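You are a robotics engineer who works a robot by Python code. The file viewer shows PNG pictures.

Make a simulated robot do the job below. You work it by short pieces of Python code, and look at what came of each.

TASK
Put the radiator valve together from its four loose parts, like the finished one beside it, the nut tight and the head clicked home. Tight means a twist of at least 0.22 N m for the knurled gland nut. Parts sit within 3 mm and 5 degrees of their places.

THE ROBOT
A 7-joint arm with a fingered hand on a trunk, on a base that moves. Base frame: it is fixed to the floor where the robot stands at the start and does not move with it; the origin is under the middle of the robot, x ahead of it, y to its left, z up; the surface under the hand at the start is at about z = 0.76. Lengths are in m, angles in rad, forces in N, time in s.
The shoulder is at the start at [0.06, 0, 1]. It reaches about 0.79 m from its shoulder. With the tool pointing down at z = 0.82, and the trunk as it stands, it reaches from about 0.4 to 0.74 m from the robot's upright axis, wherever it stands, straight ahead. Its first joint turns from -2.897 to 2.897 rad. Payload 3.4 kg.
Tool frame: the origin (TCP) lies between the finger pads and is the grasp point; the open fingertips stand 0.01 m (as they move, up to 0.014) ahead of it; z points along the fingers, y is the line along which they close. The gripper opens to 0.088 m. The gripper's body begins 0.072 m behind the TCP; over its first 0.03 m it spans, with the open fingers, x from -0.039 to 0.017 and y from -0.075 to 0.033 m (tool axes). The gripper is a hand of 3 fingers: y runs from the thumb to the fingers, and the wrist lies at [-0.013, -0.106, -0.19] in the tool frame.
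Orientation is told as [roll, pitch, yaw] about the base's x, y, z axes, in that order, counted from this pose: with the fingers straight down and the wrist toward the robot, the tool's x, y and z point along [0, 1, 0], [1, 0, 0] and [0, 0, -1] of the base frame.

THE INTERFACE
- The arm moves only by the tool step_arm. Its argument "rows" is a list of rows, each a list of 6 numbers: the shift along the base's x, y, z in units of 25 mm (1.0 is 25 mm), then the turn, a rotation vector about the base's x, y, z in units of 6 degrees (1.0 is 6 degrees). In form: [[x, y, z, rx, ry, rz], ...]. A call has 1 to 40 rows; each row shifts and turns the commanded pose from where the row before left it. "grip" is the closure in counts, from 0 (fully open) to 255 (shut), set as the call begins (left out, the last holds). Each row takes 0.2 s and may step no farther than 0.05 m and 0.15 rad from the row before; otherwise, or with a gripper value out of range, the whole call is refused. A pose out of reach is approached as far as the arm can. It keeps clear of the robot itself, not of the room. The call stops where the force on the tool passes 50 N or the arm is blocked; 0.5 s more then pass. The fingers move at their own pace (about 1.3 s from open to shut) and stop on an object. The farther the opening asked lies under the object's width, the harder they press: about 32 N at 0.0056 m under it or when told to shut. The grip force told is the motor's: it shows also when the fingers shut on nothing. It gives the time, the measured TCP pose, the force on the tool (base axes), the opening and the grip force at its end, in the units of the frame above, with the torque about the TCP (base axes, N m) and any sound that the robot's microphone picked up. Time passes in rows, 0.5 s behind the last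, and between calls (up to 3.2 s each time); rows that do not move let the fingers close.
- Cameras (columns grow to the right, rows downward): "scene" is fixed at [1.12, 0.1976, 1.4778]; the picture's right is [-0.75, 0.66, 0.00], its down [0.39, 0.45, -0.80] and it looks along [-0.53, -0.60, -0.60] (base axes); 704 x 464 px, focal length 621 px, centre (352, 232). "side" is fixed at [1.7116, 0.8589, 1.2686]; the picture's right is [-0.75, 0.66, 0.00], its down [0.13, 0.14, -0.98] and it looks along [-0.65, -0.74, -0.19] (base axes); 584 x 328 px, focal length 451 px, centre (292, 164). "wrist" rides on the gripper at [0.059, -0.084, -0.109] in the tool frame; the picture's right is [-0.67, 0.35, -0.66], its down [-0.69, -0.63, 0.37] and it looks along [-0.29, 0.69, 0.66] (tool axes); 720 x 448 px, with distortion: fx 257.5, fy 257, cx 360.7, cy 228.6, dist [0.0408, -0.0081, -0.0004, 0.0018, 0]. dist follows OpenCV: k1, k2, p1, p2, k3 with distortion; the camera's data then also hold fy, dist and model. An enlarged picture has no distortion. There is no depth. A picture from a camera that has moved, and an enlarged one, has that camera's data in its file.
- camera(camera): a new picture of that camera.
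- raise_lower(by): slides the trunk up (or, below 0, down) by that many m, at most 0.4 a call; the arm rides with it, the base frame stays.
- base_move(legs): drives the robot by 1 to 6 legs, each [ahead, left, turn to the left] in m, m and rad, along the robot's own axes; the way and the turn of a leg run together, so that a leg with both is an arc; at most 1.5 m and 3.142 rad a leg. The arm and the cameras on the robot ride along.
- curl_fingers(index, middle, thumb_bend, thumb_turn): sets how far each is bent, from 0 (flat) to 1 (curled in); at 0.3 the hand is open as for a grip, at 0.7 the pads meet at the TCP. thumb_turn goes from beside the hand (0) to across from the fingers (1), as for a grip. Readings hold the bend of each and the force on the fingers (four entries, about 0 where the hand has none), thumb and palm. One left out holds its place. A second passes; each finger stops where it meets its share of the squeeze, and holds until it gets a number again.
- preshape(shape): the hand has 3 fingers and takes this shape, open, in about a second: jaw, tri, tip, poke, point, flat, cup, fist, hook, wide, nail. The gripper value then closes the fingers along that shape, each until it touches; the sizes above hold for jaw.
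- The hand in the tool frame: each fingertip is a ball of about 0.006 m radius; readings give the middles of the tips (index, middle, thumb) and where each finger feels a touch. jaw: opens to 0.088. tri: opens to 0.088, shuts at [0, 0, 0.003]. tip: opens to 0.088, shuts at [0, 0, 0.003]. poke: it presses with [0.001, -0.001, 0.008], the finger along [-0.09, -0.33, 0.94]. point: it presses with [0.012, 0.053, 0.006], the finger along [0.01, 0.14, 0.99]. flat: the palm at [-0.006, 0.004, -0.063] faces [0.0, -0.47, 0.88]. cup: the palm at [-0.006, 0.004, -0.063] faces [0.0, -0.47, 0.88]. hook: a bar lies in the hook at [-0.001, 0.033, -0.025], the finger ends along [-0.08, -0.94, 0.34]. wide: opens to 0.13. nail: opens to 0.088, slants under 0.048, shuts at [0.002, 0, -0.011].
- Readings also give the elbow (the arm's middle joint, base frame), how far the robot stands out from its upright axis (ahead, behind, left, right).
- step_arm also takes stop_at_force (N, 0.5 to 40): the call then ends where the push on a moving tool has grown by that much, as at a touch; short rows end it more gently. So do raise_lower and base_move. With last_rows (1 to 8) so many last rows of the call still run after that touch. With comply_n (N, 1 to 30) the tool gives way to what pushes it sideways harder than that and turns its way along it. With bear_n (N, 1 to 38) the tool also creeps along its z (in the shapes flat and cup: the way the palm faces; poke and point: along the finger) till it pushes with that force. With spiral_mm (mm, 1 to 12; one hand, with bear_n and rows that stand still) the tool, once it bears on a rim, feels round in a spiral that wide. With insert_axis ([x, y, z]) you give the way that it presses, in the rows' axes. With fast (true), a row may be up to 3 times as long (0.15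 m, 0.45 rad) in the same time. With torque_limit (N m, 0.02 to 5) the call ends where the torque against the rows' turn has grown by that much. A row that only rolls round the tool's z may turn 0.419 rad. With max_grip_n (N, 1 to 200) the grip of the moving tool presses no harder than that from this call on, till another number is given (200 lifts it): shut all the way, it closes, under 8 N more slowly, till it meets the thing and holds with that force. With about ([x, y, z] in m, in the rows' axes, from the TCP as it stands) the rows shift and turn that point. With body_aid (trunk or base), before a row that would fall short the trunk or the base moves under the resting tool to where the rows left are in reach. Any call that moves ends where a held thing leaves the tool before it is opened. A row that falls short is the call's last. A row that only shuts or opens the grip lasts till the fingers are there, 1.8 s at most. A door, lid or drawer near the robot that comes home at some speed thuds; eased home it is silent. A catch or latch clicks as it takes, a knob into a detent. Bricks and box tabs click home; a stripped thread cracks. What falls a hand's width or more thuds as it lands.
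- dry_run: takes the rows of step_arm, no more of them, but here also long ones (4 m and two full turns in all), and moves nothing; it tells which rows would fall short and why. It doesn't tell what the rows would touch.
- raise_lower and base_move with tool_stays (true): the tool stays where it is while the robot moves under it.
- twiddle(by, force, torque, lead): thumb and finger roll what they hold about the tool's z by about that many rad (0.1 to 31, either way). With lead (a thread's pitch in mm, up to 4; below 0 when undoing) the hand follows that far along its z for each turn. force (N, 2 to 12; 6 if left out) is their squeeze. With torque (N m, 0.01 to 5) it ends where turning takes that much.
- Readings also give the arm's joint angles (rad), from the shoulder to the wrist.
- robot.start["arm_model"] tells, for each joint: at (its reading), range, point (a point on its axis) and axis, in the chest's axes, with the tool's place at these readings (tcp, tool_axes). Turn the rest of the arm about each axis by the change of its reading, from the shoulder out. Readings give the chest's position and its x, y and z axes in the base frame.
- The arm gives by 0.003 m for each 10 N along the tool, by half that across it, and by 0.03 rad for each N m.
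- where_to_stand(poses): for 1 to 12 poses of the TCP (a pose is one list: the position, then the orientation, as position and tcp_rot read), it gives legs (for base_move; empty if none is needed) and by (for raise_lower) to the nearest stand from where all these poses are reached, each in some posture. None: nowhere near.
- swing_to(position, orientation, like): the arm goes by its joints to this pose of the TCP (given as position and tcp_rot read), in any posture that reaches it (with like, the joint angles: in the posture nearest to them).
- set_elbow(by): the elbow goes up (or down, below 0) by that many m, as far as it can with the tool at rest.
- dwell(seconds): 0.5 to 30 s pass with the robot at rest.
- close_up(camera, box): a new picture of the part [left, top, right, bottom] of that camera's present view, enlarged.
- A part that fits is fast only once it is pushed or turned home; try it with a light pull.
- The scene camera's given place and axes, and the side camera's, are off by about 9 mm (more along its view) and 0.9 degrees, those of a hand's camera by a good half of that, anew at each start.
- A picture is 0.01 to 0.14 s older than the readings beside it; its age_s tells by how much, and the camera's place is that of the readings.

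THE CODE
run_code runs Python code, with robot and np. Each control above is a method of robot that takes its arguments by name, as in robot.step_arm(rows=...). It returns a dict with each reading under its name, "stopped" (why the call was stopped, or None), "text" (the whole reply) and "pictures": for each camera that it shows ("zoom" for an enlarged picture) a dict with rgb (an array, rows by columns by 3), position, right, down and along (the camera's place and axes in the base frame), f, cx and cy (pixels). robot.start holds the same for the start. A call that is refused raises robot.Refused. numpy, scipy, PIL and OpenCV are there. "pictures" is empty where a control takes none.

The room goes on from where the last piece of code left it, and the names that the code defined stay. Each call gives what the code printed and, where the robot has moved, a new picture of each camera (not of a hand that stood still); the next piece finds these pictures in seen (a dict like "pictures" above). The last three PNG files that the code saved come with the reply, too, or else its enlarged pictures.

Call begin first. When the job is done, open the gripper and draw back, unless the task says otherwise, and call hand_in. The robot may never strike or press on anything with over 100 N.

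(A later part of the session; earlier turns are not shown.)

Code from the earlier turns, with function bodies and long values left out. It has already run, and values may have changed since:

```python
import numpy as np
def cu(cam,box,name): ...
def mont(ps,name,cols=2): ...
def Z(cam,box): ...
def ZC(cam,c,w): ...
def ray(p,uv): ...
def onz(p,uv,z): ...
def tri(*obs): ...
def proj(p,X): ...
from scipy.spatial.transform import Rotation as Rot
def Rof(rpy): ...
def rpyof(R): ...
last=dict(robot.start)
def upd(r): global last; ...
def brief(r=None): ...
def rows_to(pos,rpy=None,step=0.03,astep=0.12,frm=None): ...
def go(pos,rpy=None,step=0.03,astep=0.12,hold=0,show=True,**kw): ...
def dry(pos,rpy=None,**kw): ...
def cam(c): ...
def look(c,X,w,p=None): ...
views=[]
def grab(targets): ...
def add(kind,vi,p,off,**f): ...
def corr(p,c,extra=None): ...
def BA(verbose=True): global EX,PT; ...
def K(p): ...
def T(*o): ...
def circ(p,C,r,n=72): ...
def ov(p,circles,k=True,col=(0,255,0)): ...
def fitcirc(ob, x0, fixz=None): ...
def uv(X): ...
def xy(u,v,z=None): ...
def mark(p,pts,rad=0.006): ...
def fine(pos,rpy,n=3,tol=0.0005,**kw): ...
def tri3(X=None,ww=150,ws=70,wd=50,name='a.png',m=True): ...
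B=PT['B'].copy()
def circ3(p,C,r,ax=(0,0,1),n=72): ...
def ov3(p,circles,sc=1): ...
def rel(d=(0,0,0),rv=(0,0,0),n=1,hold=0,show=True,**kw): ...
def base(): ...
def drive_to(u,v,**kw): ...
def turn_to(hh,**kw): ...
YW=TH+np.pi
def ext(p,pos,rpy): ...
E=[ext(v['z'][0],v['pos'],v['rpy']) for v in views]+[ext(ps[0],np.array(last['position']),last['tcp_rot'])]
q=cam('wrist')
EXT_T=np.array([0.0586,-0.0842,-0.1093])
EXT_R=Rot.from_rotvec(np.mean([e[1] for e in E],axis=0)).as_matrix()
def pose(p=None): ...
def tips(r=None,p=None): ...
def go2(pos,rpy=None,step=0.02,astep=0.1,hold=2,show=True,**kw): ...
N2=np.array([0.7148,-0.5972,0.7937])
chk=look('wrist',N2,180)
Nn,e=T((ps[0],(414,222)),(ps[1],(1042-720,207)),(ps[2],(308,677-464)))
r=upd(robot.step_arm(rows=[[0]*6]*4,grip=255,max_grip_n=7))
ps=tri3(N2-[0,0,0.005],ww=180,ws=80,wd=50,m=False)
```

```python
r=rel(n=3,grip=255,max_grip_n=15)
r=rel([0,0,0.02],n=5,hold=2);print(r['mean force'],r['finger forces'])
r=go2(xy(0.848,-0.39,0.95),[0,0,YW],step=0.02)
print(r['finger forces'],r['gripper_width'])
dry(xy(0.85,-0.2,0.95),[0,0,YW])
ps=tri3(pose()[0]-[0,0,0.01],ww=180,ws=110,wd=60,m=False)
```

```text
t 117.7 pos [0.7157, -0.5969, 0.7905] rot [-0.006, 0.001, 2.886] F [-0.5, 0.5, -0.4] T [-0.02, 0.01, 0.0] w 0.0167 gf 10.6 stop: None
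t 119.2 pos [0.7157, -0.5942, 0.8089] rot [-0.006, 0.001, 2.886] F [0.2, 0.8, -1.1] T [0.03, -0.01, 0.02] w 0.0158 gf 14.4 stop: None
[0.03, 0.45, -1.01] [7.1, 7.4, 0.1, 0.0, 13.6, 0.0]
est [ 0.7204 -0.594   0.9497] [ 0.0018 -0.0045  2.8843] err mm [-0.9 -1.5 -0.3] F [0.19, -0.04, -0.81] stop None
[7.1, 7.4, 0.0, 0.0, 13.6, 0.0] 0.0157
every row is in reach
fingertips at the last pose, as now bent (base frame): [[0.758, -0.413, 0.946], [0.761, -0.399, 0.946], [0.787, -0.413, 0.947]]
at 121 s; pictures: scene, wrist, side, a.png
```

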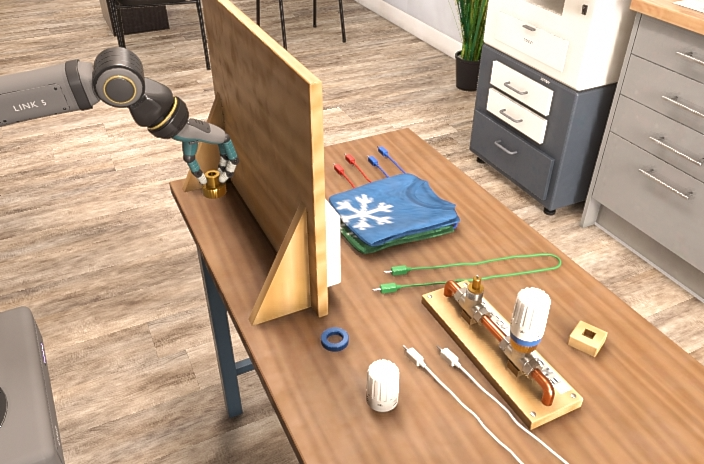

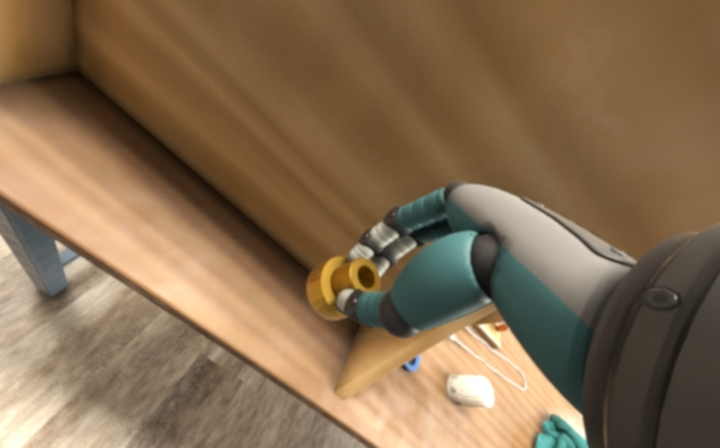

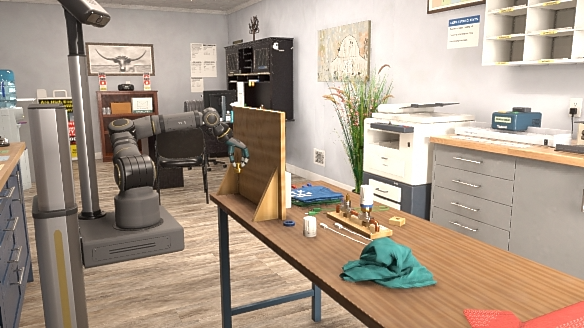

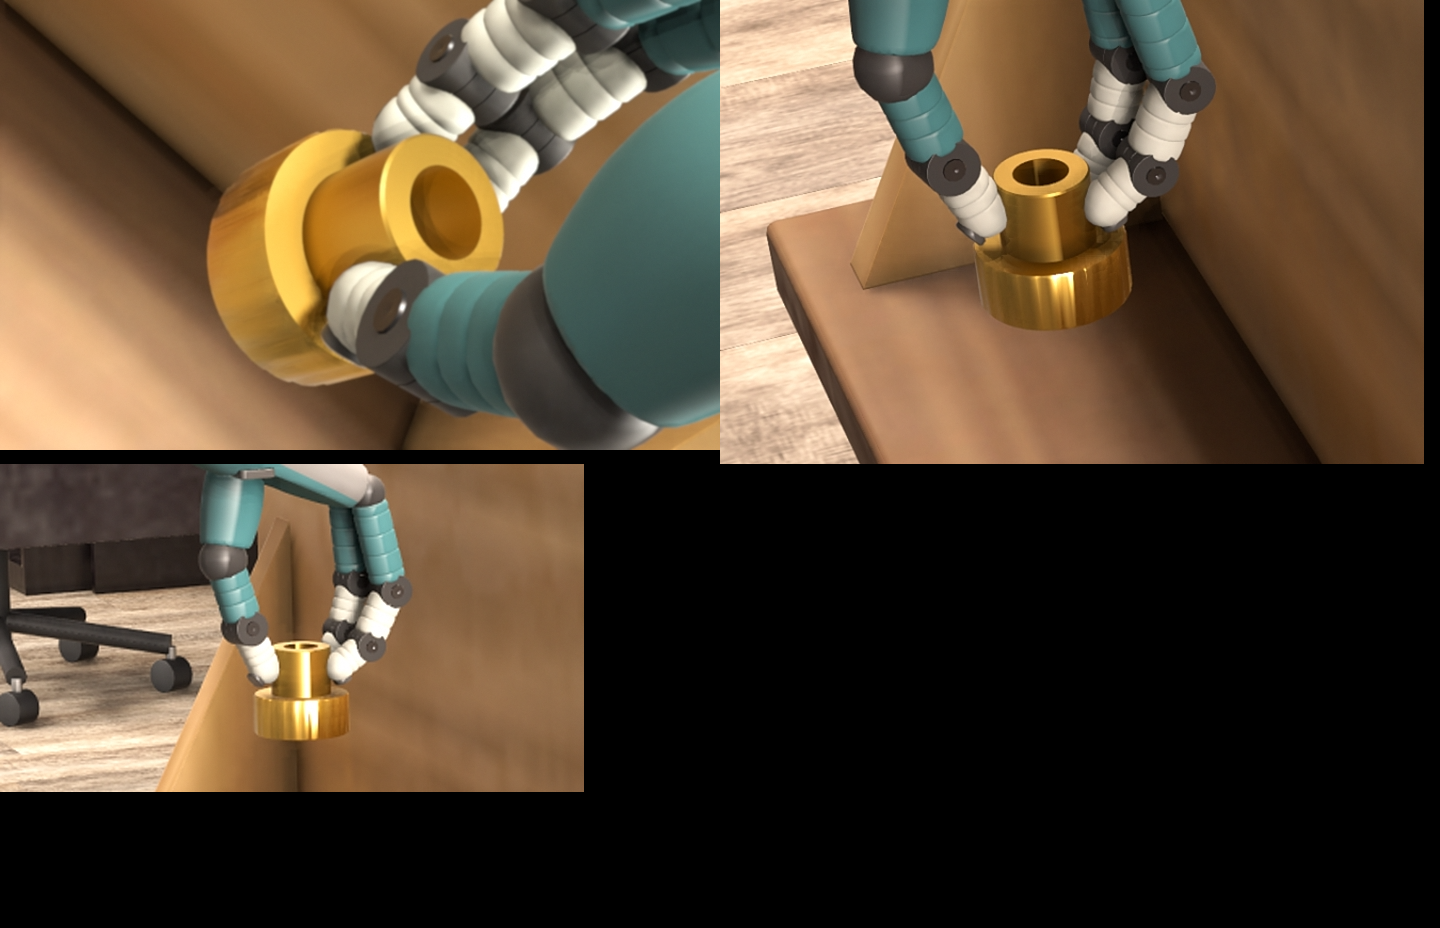

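```python
AM=robot.start['arm_model']
def fk(r=None):
    r=r or last
    q=np.array(r['joint angles'])-AM['at'];R=np.eye(3);t=np.zeros(3);pts=[]
    for i in range(7):
        p=R@np.array(AM['point'][i])+t;a=R@np.array(AM['axis'][i]);pts.append(p)
        Q=Rot.from_rotvec(a/np.linalg.norm(a)*q[i]).as_matrix();R=Q@R;t=Q@(t-p)+p
    pts.append(R@np.array(AM['tcp'])+t)
    C=np.array(r['chest axes']).T
    return np.array([C@p+r['chest position'] for p in pts])
def clear():
    P=np.array([uv(p) for p in fk()]);lo=np.array([0.733,-0.69,0.76]);hi=np.array([0.752,-0.203,1.165]);d=[]
    for i in range(1,7):
        s=np.linspace(0,1,20)[:,None];X=P[i]*(1-s)+P[i+1]*s
        d.append(np.linalg.norm(np.maximum(0,np.maximum(lo-X,X-hi)),axis=1).min())
    print('elbow uv',P[3],'wrist uv',P[5],'tcp',P[7],'link-axis to stand',np.round(d,3),'q',last['joint angles'])
r=go2(xy(0.845,-0.22,0.95),[0,0,YW],step=0.02);clear()
drive_to(1.32,0.02);clear()
r=upd(robot.set_elbow(by=0.15));clear();print(r['text'])
```

```text
est [ 0.7608 -0.4253  0.949 ] [ 0.0016 -0.0018  2.8853] err mm [-0.7  1.9 -1. ] F [0.54, 0.63, -1.02] stop None
elbow uv [ 1.2175 -0.365   1.1486] wrist uv [ 0.9488 -0.2059  1.1377] tcp [ 0.8427 -0.2194  0.948 ] link-axis to stand [0.505 0.465 0.367 0.197 0.155 0.091] q [-1.491, 0.986, -1.827, 2.105, 1.391, 0.972, -0.784]
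base uv [1.3147 0.0213] h-TH 3.1795634000431665 stop None out [0.524, 0.28, 0.289, 0.269]
elbow uv [ 1.2124 -0.1934  1.1481] wrist uv [ 0.9437 -0.0342  1.1381] tcp [ 0.8375 -0.047   0.9484] link-axis to stand [0.524 0.46  0.365 0.255 0.226 0.178] q [-1.492, 0.988, -1.829, 2.105, 1.389, 0.972, -0.78]
elbow uv [ 1.2351 -0.0381  1.2541] wrist uv [ 0.9447 -0.0345  1.1389] tcp [ 0.8382 -0.0474  0.9493] link-axis to stand [0.547 0.518 0.418 0.256 0.226 0.178] q [-1.791, 0.211, -1.751, 2.105, 0.295, 0.438, -0.084]
t: 126.9
position: [0.8004, -0.2586, 0.949]
tcp_rot: [0.004, -0.003, 2.883]
ft_force: [0.3, 0.6, -1.7]
wrist_torque: [0.01, 0.03, -0.02]
gripper_width: 0.0163
gripper_force: 15.1
shape: tri
bend: [0.63, 0.63, 0.61, 1.0]
finger forces: [8.8, 6.6, 0.1, 0.0, 13.6, 0.0]
fingertips: [[0.0067, 0.0131, 0.0028], [-0.0081, 0.0127, 0.0035], [-0.0001, -0.0156, 0.0024]]
touch: [[0.0048, 0.0098, 0.0026], [-0.0056, 0.0103, 0.0029], [0.0006, -0.0127, 0.0011]]
joint angles: [-1.791, 0.211, -1.751, 2.105, 0.295, 0.438, -0.084]
elbow: [1.1837, -0.3476, 1.2544]
out of reach, approached as far as the arm can: row 1
trunk travel left (down, up): [-0.471, 0.119]
robot x, y, heading: [1.2771, -0.3132, 2.923]
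stands out: [0.524, 0.28, 0.271, 0.269]
chest position: [1.2786, -0.3151, 0.998]
chest axes: [[-0.9756, 0.2194, 0.0003], [-0.2194, -0.9756, -0.0005], [0.0002, -0.0006, 1.0]]
at 127 s; pictures: scene, wrist, side
```

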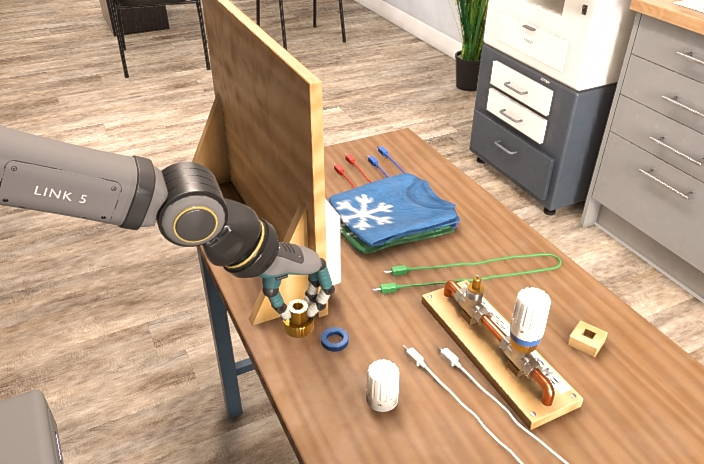

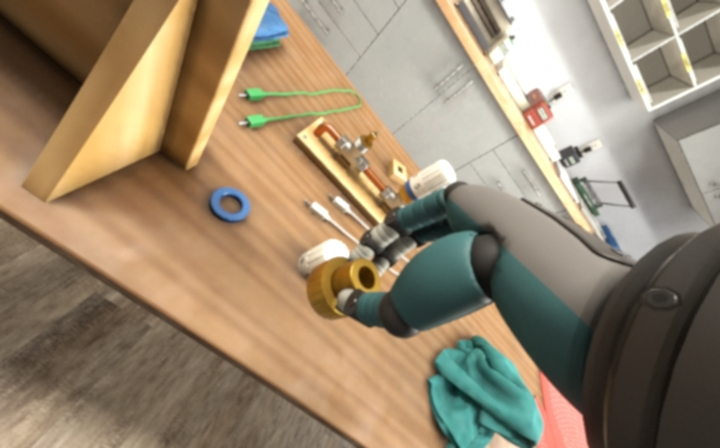

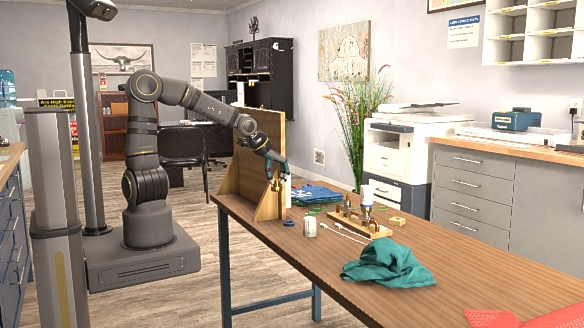

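```python
drive_to(1.17,0.01);clear()
tgt=[B[0],B[1],0.925]
dry(tgt,[0,0,YW])
P,R=pose()
r=go2(xy(0.62,-0.07,0.94),[0,0,YW],step=0.02);clear()
r=go2([B[0]+0.0015,B[1],0.915],[0,0,YW],step=0.012,stop_at_force=4);clear()
print(r['text'])
ps=tri3([B[0],B[1],0.885],ww=200,ws=100,wd=60,m=False)
```

```text
base uv [1.1705 0.0117] h-TH 3.1765634000431664 stop None out [0.524, 0.269, 0.268, 0.271]
elbow uv [ 1.0911 -0.0472  1.2538] wrist uv [ 0.8006 -0.0428  1.1386] tcp [ 0.6944 -0.0553  0.9489] link-axis to stand [0.413 0.384 0.289 0.167 0.16  0.152] q [-1.789, 0.213, -1.751, 2.105, 0.297, 0.44, -0.087]
every row is in reach
fingertips at the last pose, as now bent (base frame): [[0.489, -0.22, 0.922], [0.492, -0.206, 0.921], [0.518, -0.221, 0.923]]
est [ 0.5824 -0.2272  0.94  ] [-0.0022  0.0046  2.8845] err mm [ 0.5 -2.2  0. ] F [-0.91, 0.02, -1.38] stop None
elbow uv [ 1.0211 -0.0797  1.2281] wrist uv [ 0.7253 -0.0569  1.1301] tcp [ 0.62   -0.0692  0.9398] link-axis to stand [0.389 0.303 0.212 0.142 0.146 0.154] q [-0.969, 0.421, -1.002, 1.784, 0.531, 0.515, -0.223]
est [ 0.5043 -0.2145  0.9144] [ 0.0012 -0.0071  2.8852] err mm [-0.2  1.2 -0.6] F [-0.24, 0.03, -1.24] stop None
elbow uv [ 0.9506 -0.0938  1.1786] wrist uv [ 0.6486 -0.0652  1.1034] tcp [ 0.5412 -0.078   0.9144] link-axis to stand [0.367 0.227 0.143 0.121 0.162 0.187] q [-0.661, 0.716, -0.798, 1.41, 0.688, 0.59, -0.257]
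t: 134.6
position: [0.5038, -0.214, 0.9153]
tcp_rot: [0.001, -0.008, 2.882]
ft_force: [1.0, -0.1, -2.3]
mean force: [-0.24, 0.03, -1.24]
wrist_torque: [-0.01, 0.03, 0.03]
gripper_width: 0.0152
gripper_force: 15.1
shape: tri
bend: [0.64, 0.63, 0.61, 1.0]
finger forces: [7.9, 7.6, 0.1, 0.1, 13.6, 0.1]
fingertips: [[0.0067, 0.0131, 0.0028], [-0.0076, 0.0126, 0.0025], [-0.0001, -0.0161, 0.0029]]
touch: [[0.0049, 0.0106, 0.0027], [-0.0048, 0.0101, 0.003], [-0.001, -0.0122, 0.0021]]
joint angles: [-0.661, 0.716, -0.798, 1.41, 0.688, 0.59, -0.257]
elbow: [0.896, -0.3321, 1.1785]
joints allow a turn about the tool's z of: [1.222, -1.396]
trunk travel left (down, up): [-0.471, 0.119]
robot x, y, heading: [1.1353, -0.2857, 2.92]
stands out: [0.678, 0.269, 0.268, 0.271]
chest position: [1.1369, -0.287, 0.9978]
chest axes: [[-0.9756, 0.2195, -0.0001], [-0.2195, -0.9756, -0.0008], [-0.0003, -0.0007, 1.0]]
at 135 s; pictures: scene, wrist, side, a.png
```

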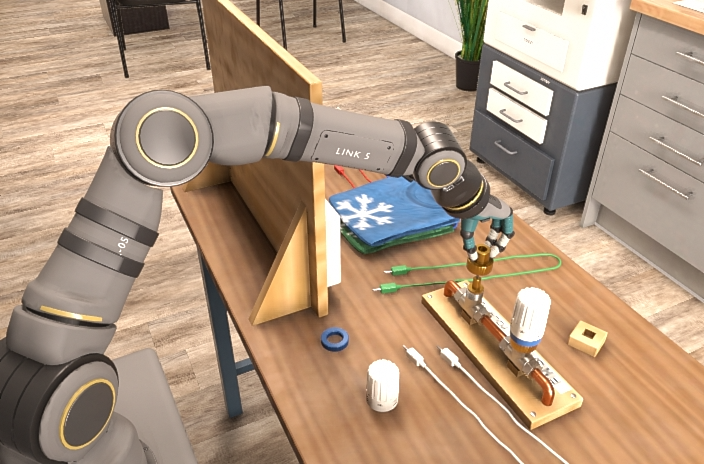

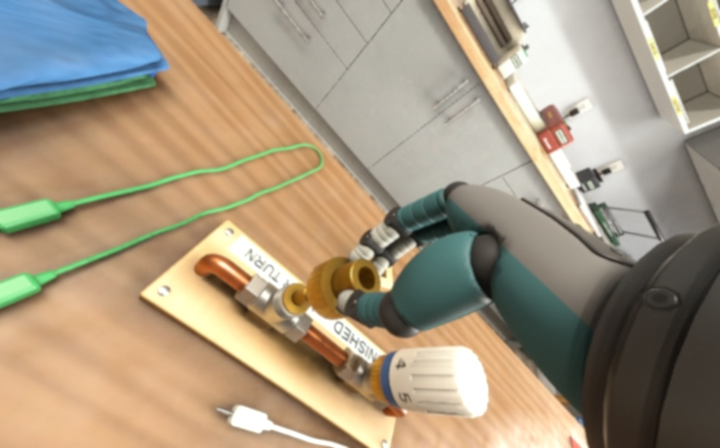

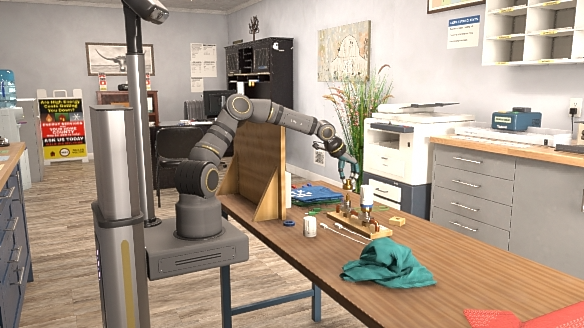

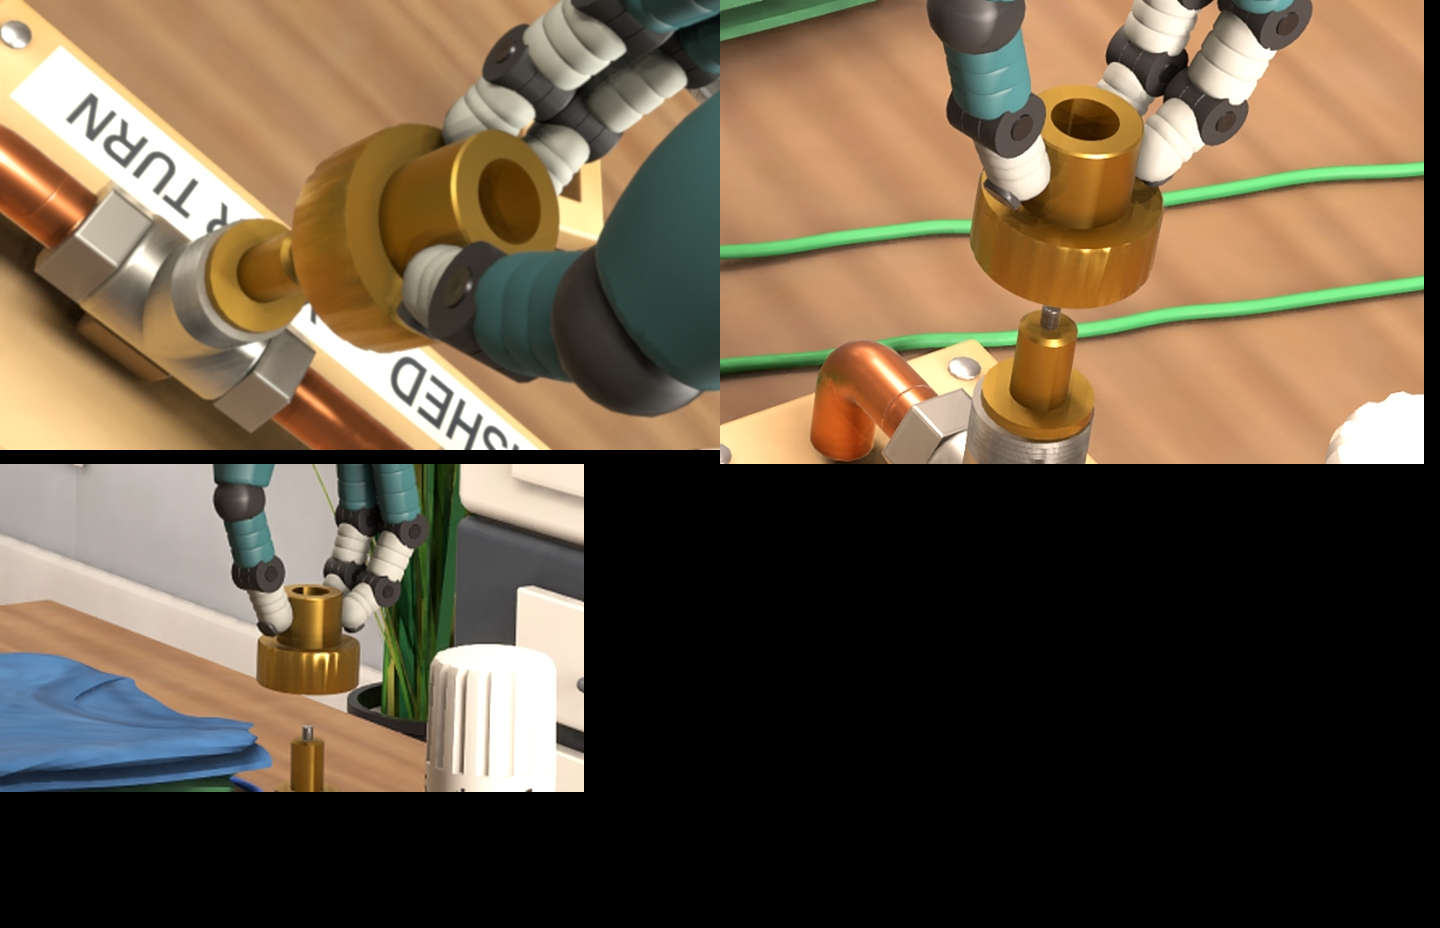

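```python
Nt,e=T((ps[0],(510,203)),(ps[1],(1086-720,119)),(ps[2],(311,591-464)));print(Nt,e,pose()[0])
Bx=np.array([0.5029,-0.2155])
def nutc(top,ax=(0,0,1)):
    ax=np.array(ax,float);ax/=np.linalg.norm(ax)
    return [(top,0.0116,ax),(top,0.007,ax),(top-ax*0.0195,0.0188,ax),(top-ax*0.034,0.0188,ax)]
insc=[([*Bx,0.843],0.0122),([*Bx,0.8615],0.0063),([*Bx,0.8674],0.002)]
mont([ov3(p,nutc(Nt)+insc) for p in ps],'a.png')
```

```text
[ 0.5048 -0.2132  0.9202] [0.0003, 0.0003, 0.0001] [ 0.5043 -0.2145  0.9144]
at 135 s; pictures: a.png
```

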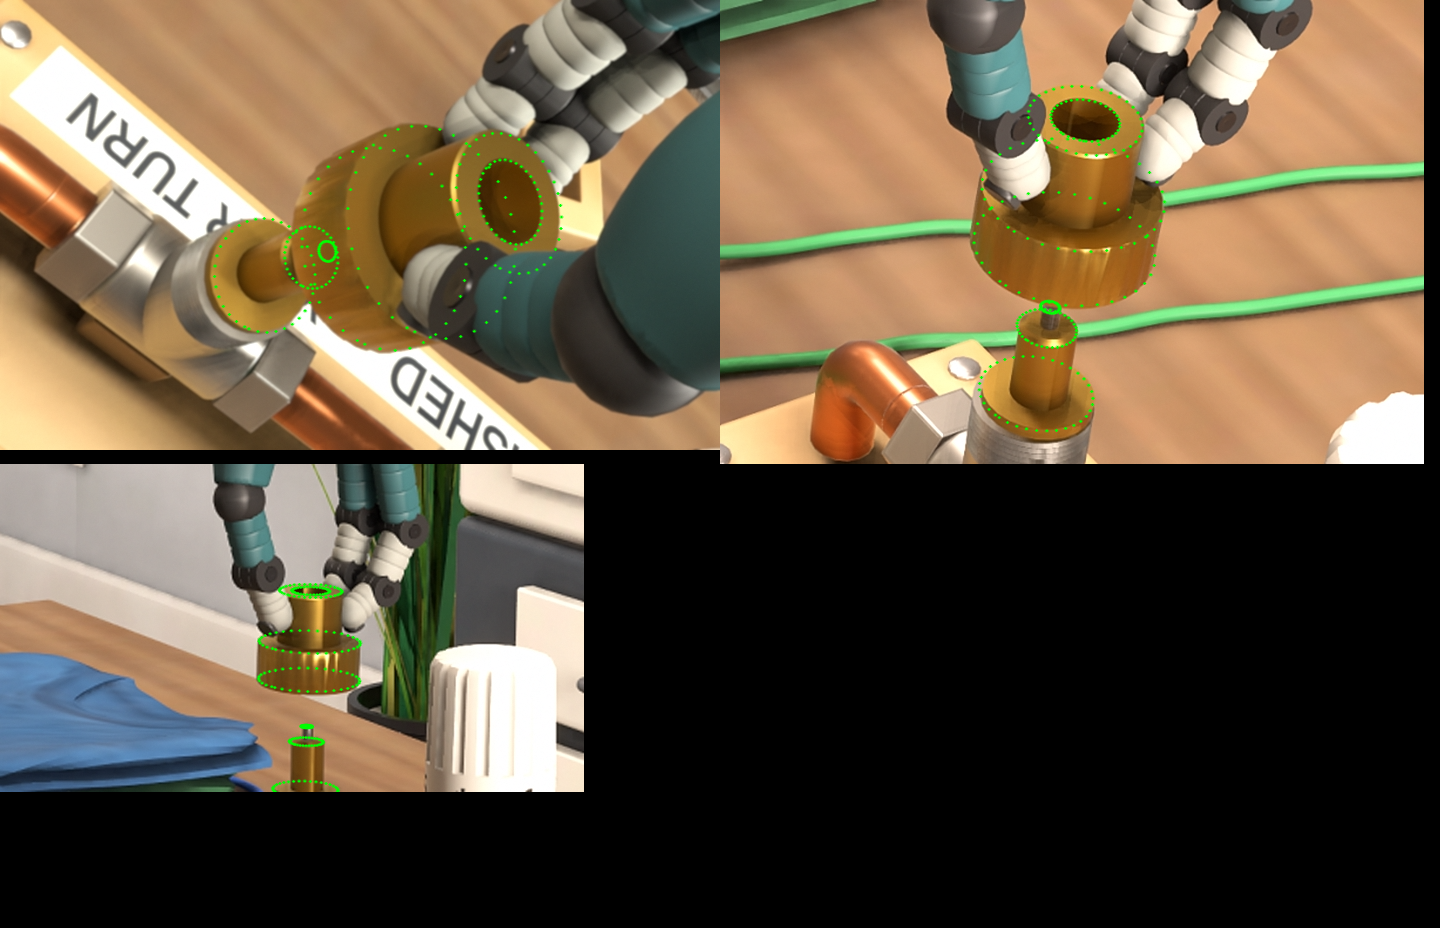

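```python
P,R=pose();ROT_N=rpyof(R);OFF_N=Nt-P
def nut_now():
    P,R=pose();return P+R@Rof(ROT_N).T@OFF_N
r=go2([Bx[0]-OFF_N[0],Bx[1]-OFF_N[1],0.900],ROT_N,step=0.005,stop_at_force=3)
r=go2([Bx[0]-OFF_N[0],Bx[1]-OFF_N[1],0.887],ROT_N,step=0.004,stop_at_force=3)
ps=tri3([B[0],B[1],0.868],ww=180,ws=80,wd=50,m=False)
print(nut_now())
mont([ov3(p,nutc(np.array([*Bx,nut_now()[2]]))+insc[:1]) for p in ps],'a.png')
```

```text
est [ 0.5035 -0.2187  0.8994] [ 0.0007 -0.0083  2.8839] err mm [ 1.1 -1.9 -0.6] F [-0.55, -0.32, -1.62] stop None
est [ 0.5025 -0.2141  0.8866] [0.0037 0.0007 2.8828] err mm [ 0.   2.7 -0.4] F [0.01, -0.01, -1.24] stop None
[ 0.5029 -0.2128  0.8924]
at 137 s; pictures: scene, wrist, side, a.png
```

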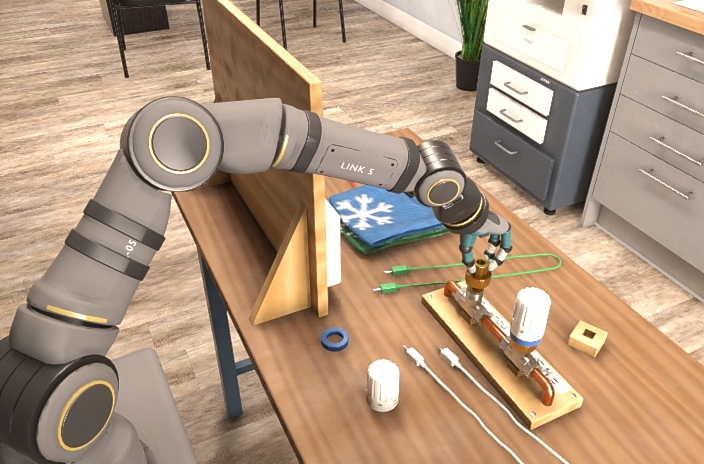

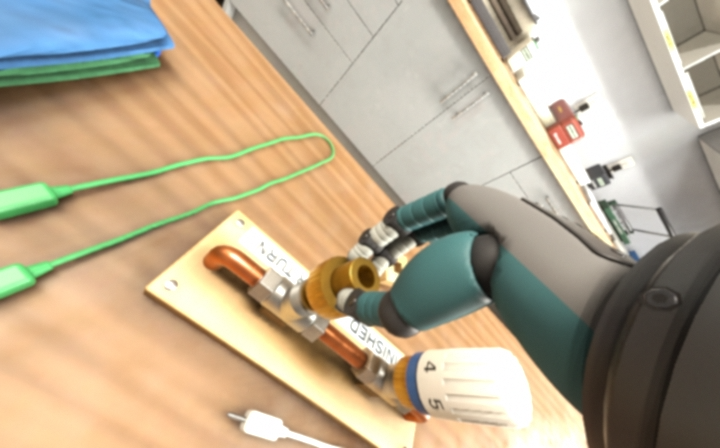

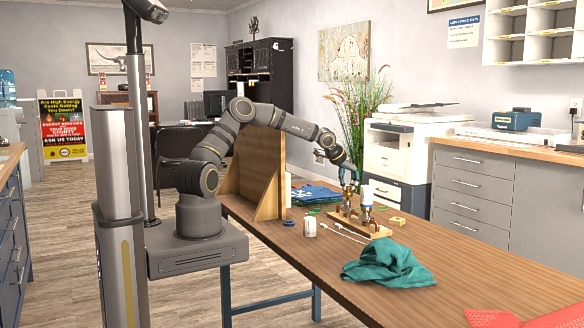

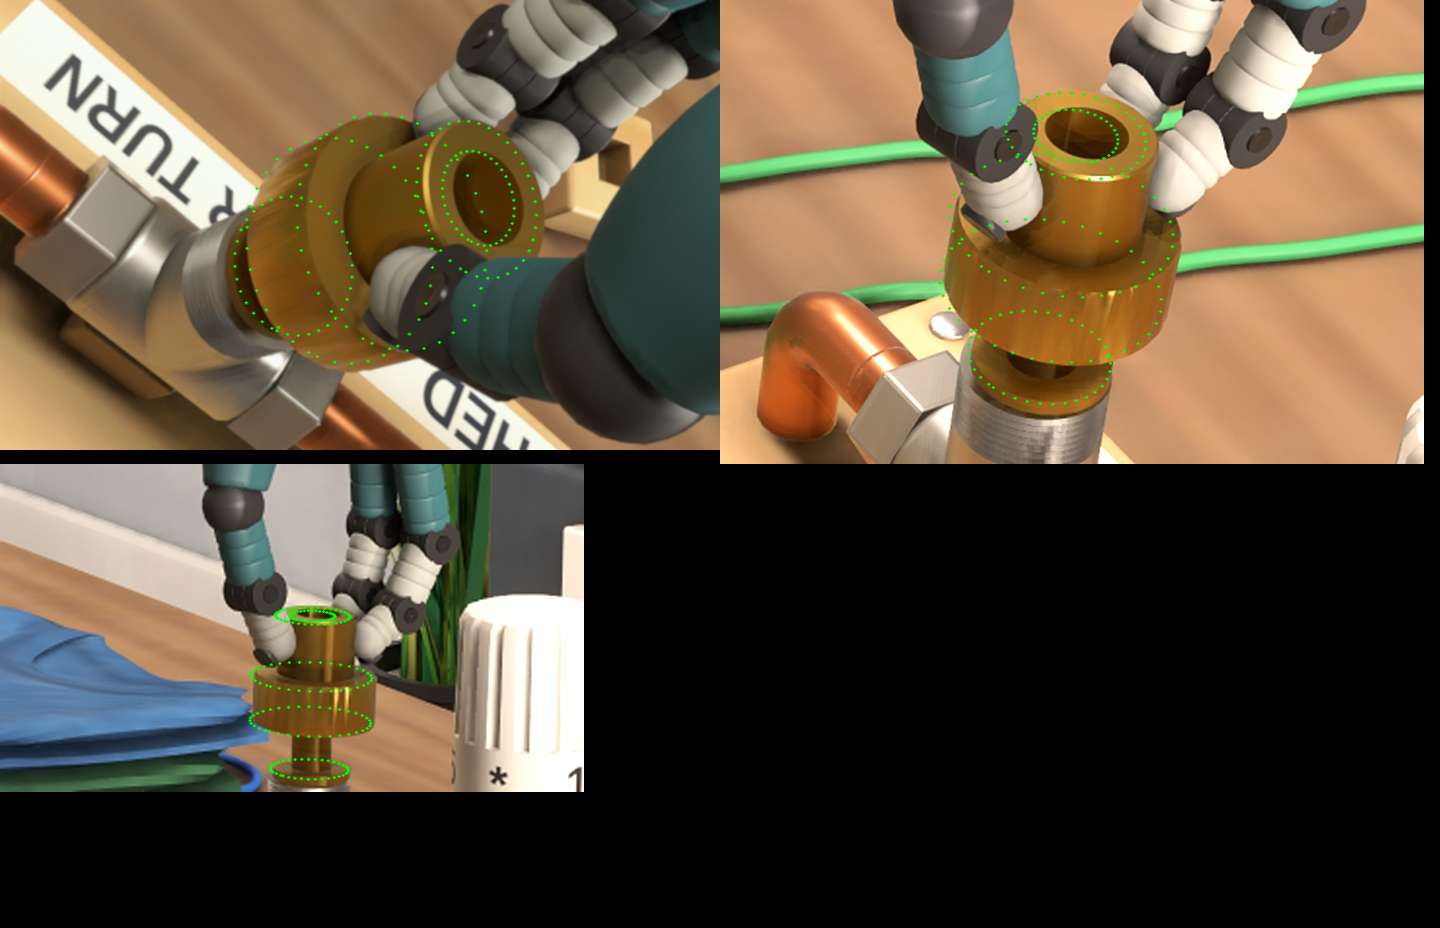

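```python
r=rel([0.0002,-0.0014,-0.003],n=3,hold=2,stop_at_force=3,show=False);print(nut_now(),r.get('mean force'),r['stopped'])
for i in range(7):
    e=Bx-nut_now()[:2]
    r=rel([0.35*e[0],0.35*e[1],-0.003],n=3,hold=2,stop_at_force=3,show=False);print(nut_now(),r.get('mean force',r['ft_force']),r['stopped'])
    if r['stopped'] or r['mean force'][2]>1.0: break
ps=tri3([B[0],B[1],0.858],ww=180,ws=80,wd=50,m=False)
mont([ov3(p,nutc(np.array([*Bx,nut_now()[2]]))) for p in ps],'a.png');print(r['text'])
```

```text
[ 0.5029 -0.2149  0.8895] [-0.58, -0.11, -1.52] None
[ 0.504  -0.216   0.8888] [-0.24, 0.02, -1.5] None
[ 0.5029 -0.2163  0.8858] [0.29, 0.23, -1.43] None
[ 0.5022 -0.2157  0.8817] [-0.05, 0.4, -0.87] None
[ 0.5028 -0.2141  0.8799] [-0.21, -0.06, -1.28] None
[ 0.5026 -0.2172  0.875 ] [-0.06, 0.32, -1.31] None
[ 0.5044 -0.2145  0.8708] [0.29, 0.7, -1.35] None
[ 0.5045 -0.2144  0.8706] [-1.5, 1.0, 0.0] stopped in row 3: the force on the tool changed by as much as was asked; the commanded pose now lies on the row's line, as far along as the tool got
t: 146.8
position: [0.5027, -0.2157, 0.8663]
tcp_rot: [0.005, 0.001, 2.885]
ft_force: [-1.5, 1.0, 0.0]
wrist_torque: [-0.01, 0.0, 0.01]
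gripper_width: 0.0153
gripper_force: 14.8
shape: tri
bend: [0.64, 0.64, 0.62, 1.0]
finger forces: [7.9, 7.9, 0.0, 0.0, 13.0, 0.0]
fingertips: [[0.007, 0.0128, 0.003], [-0.0069, 0.0128, 0.0033], [-0.0005, -0.0158, 0.0021]]
touch: [[0.0059, 0.0095, 0.0027], [-0.005, 0.0094, 0.0037], [0.001, -0.0126, 0.0021]]
joint angles: [-0.611, 0.775, -0.707, 1.445, 0.737, 0.485, -0.302]
elbow: [0.8858, -0.3277, 1.1651]
joints allow a turn about the tool's z of: [1.222, -1.396]
trunk travel left (down, up): [-0.471, 0.119]
robot x, y, heading: [1.1353, -0.2857, 2.92]
stands out: [0.68, 0.269, 0.268, 0.271]
chest position: [1.1368, -0.2869, 0.9977]
chest axes: [[-0.9756, 0.2194, -0.0002], [-0.2194, -0.9756, -0.0007], [-0.0004, -0.0007, 1.0]]
stopped in row 3: the force on the tool changed by as much as was asked; the commanded pose now lies on the row's line, as far along as the tool got
at 147 s; pictures: scene, wrist, side, a.png
```

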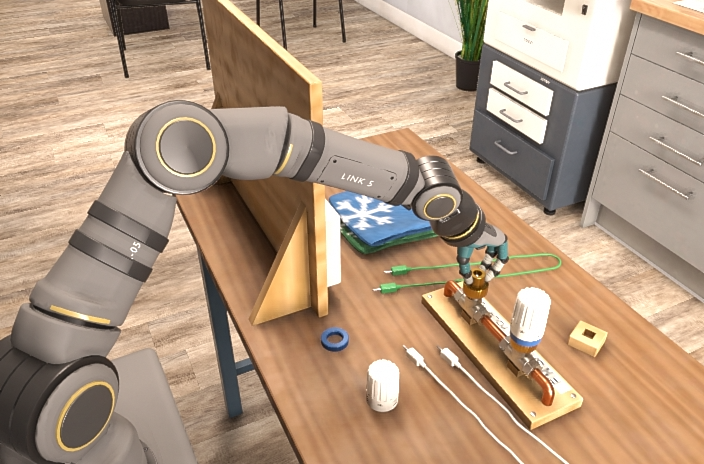

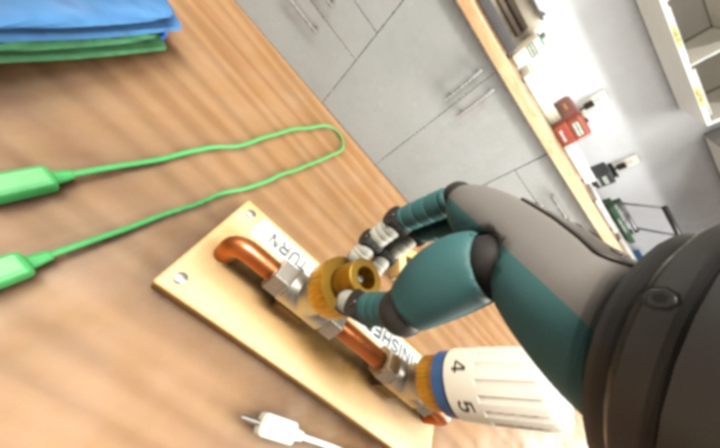

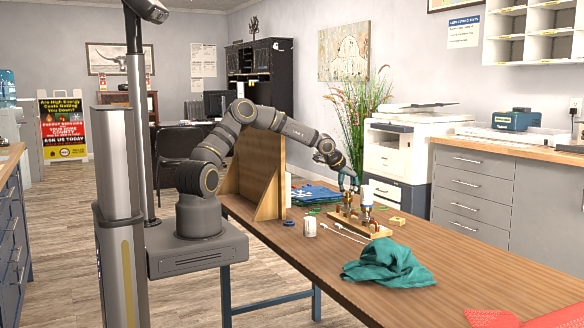

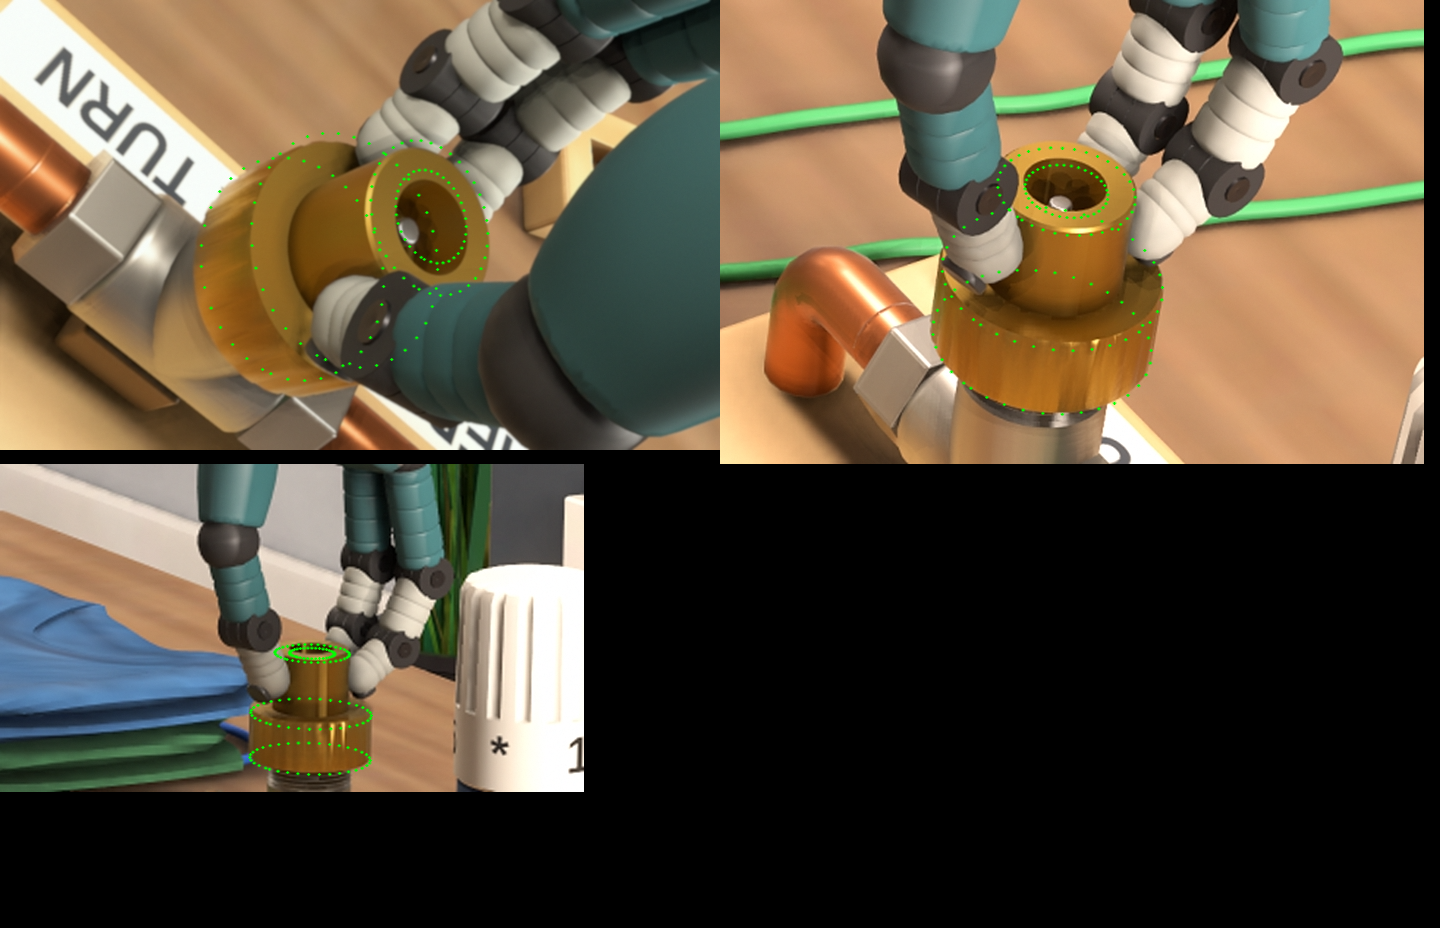

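```python
P,R=pose()
r=rel([-0.0005,-0.0003,0],n=1,hold=5,bear_n=3,show=False);print(nut_now(),r.get('mean force'),r['wrist_torque'],r['stopped'])
ab=list(map(float,np.r_[OFF_N[:2],0]))
r=rel(rv=[0,0,-0.3],n=6,hold=2,bear_n=3,torque_limit=0.15,about=ab,show=False);print(r['text']);print(nut_now());clear()
ps=tri3([B[0],B[1],0.858],ww=180,ws=80,wd=50,m=False)
mont([ov3(p,nutc(np.array([*Bx,0.8715]))) for p in ps],'a.png')
```

```text
[ 0.5022 -0.2151  0.8717] [0.1, 1.88, 1.72] [0.01, 0.01, 0.01] None
t: 150.1
position: [0.5038, -0.2159, 0.8666]
tcp_rot: [0.004, 0.002, 2.585]
ft_force: [2.4, 1.6, 1.1]
mean force: [2.59, 1.1, 1.6]
wrist_torque: [-0.02, -0.02, 0.04]
gripper_width: 0.0156
gripper_force: 15.4
shape: tri
bend: [0.64, 0.64, 0.61, 1.0]
finger forces: [7.4, 7.5, 0.2, 0.0, 14.7, 0.2]
fingertips: [[0.0065, 0.0113, 0.003], [-0.0069, 0.0128, 0.0033], [-0.0005, -0.0158, 0.0021]]
touch: [[0.0063, 0.0088, 0.0029], [-0.0048, 0.0101, 0.0036], [-0.0003, -0.012, 0.0022]]
joint angles: [-0.799, 0.922, -0.96, 1.396, 0.661, 0.578, 0.171]
elbow: [0.8817, -0.3694, 1.1408]
joints allow a turn about the tool's z of: [1.047, -1.745]
trunk travel left (down, up): [-0.471, 0.119]
robot x, y, heading: [1.1353, -0.2857, 2.92]
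stands out: [0.677, 0.269, 0.268, 0.271]
chest position: [1.1374, -0.287, 0.9978]
chest axes: [[-0.9756, 0.2195, 0.0003], [-0.2195, -0.9756, -0.0007], [0.0002, -0.0008, 1.0]]
[ 0.5031 -0.2149  0.8732]
elbow uv [ 0.9438 -0.1349  1.1396] wrist uv [ 0.645  -0.0986  1.0554] tcp [ 0.5401 -0.0795  0.8655] link-axis to stand [0.359 0.203 0.109 0.081 0.137 0.173] q [-0.799, 0.922, -0.96, 1.396, 0.661, 0.578, 0.171]
at 150 s; pictures: scene, wrist, side, a.png
```

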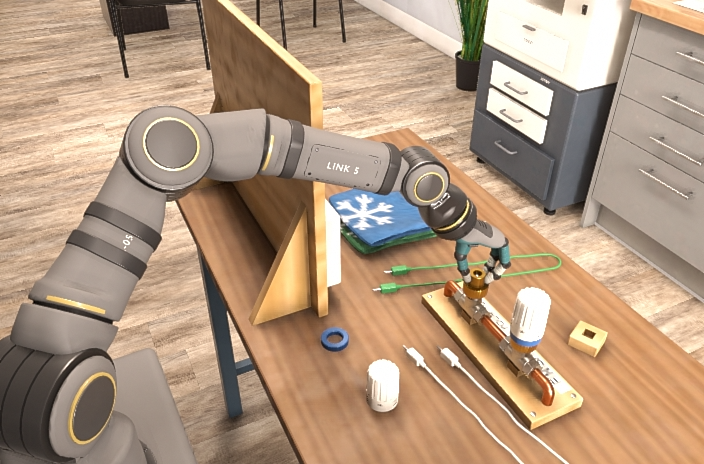

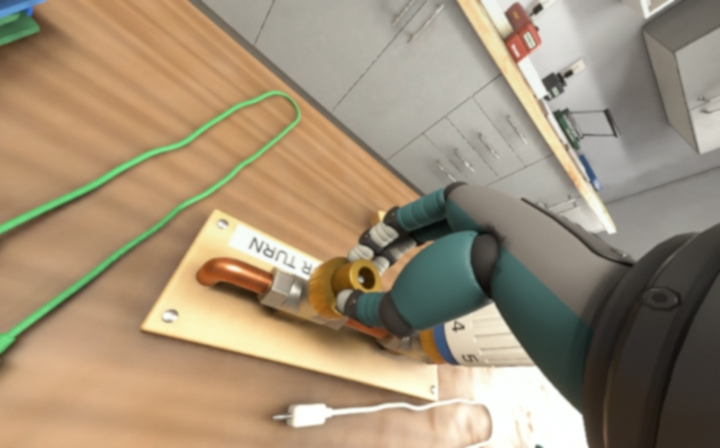

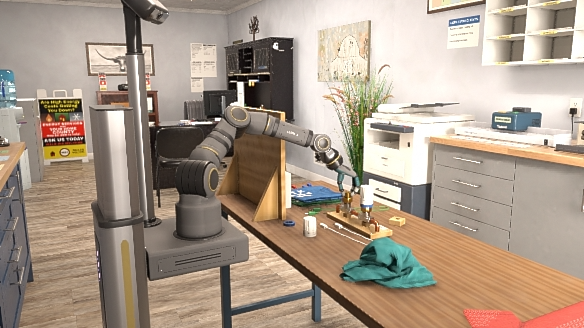

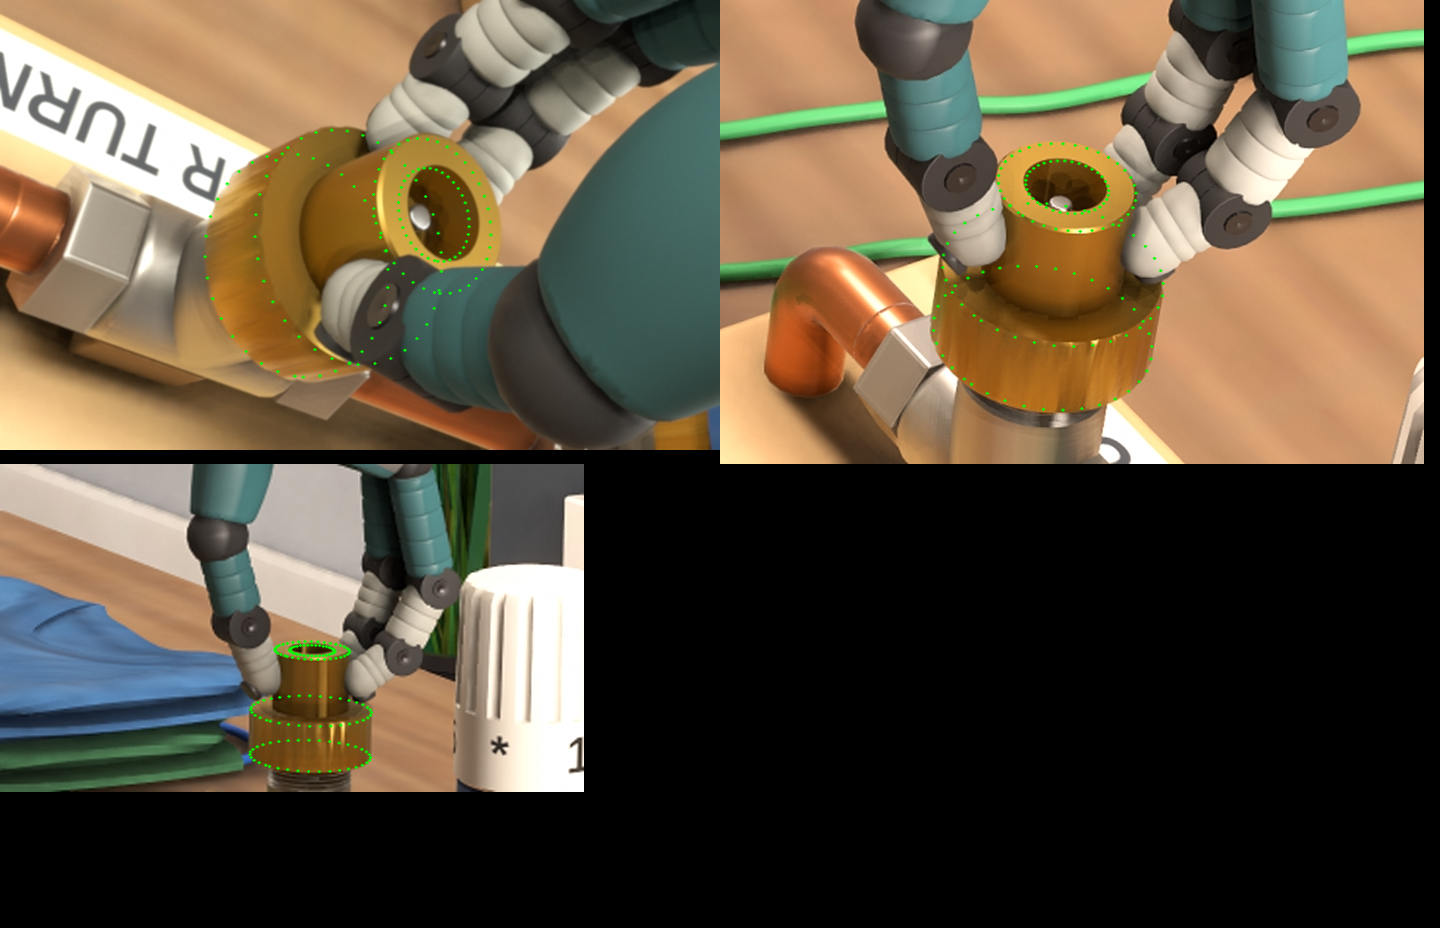

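```python
r=rel(n=3,grip=120,show=False)
r=rel([0,0,0.05],n=5,hold=1,show=False)
Y2=YW+0.35
r=go2([Bx[0],Bx[1],0.92],[0,0,Y2],step=0.01,astep=0.08);clear()
drive_to(1.165,0.07,tool_stays=True);clear()
r=upd(robot.preshape(shape='tip'))
r=rel(n=3,grip=140,show=False);print(r['fingertips'],r['gripper_width'])
r=go2([Bx[0],Bx[1],0.895],[0,0,Y2],step=0.008);clear()
ps=tri3([B[0],B[1],0.868],ww=180,ws=100,wd=60,m=False)
mont([mark(dict(p,rgb=ov3(p,nutc(np.array([*Bx,0.8715])))),tips()) for p in ps],'a.png');print(r['text'])
```

```text
est [ 0.5035 -0.2135  0.9216] [-0.0062  0.0001 -3.0468] err mm [0.6 2.  1.6] F [-0.04, -0.3, -0.2] stop None
elbow uv [ 0.9377 -0.0531  1.1849] wrist uv [ 0.635  -0.0296  1.1106] tcp [ 0.5399 -0.0764  0.9204] link-axis to stand [0.369 0.239 0.172 0.159 0.199 0.21 ] q [-0.401, 0.663, -0.531, 1.34, 0.771, 0.681, -0.731]
base uv [1.1657 0.0724] h-TH 3.1745634000431666 stop None out [0.689, 0.27, 0.272, 0.279]
elbow uv [ 0.9408 -0.021   1.1808] wrist uv [ 0.6364 -0.029   1.1103] tcp [ 0.5415 -0.0761  0.92  ] link-axis to stand [0.397 0.263 0.191 0.172 0.199 0.21 ] q [-0.56, 0.689, -0.595, 1.325, 0.738, 0.66, -0.583]
[[-0.0001, 0.0263, 0.0031], [-0.0078, -0.0032, -0.0385], [-0.0002, -0.0256, 0.0017]] 0.0398
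est [ 0.5032 -0.2168  0.895 ] [-0.0072 -0.0008 -3.0488] err mm [ 0.3 -1.3 -0. ] F [-0.06, -0.11, -0.44] stop None
elbow uv [ 0.9357 -0.023   1.1752] wrist uv [ 0.6369 -0.0333  1.0844] tcp [ 0.5417 -0.0804  0.8942] link-axis to stand [0.396 0.257 0.186 0.169 0.195 0.206] q [-0.548, 0.716, -0.555, 1.358, 0.764, 0.593, -0.614]
t: 161.7
position: [0.5042, -0.2141, 0.8934]
tcp_rot: [-0.006, 0.0, -3.047]
ft_force: [-0.7, -0.7, 0.5]
mean force: [-0.06, -0.11, -0.44]
wrist_torque: [0.0, 0.03, 0.0]
gripper_width: 0.0398
gripper_force: 0.0
shape: tip
bend: [0.52, 0.93, 0.52, 1.0]
finger forces: [0.0, 0.0, 0.0, 0.0, 0.0, 0.0]
fingertips: [[-0.0001, 0.0263, 0.0031], [-0.0078, -0.0032, -0.0385], [-0.0002, -0.0256, 0.0017]]
joint angles: [-0.548, 0.716, -0.555, 1.358, 0.764, 0.593, -0.614]
elbow: [0.8992, -0.2585, 1.1756]
joints allow a turn about the tool's z of: [1.396, -1.047]
trunk travel left (down, up): [-0.471, 0.119]
robot x, y, heading: [1.1459, -0.226, 2.918]
stands out: [0.673, 0.27, 0.272, 0.279]
chest position: [1.1475, -0.228, 0.9978]
chest axes: [[-0.9758, 0.2187, 0.0], [-0.2187, -0.9758, -0.0008], [-0.0002, -0.0008, 1.0]]
at 162 s; pictures: scene, wrist, side, a.png
```

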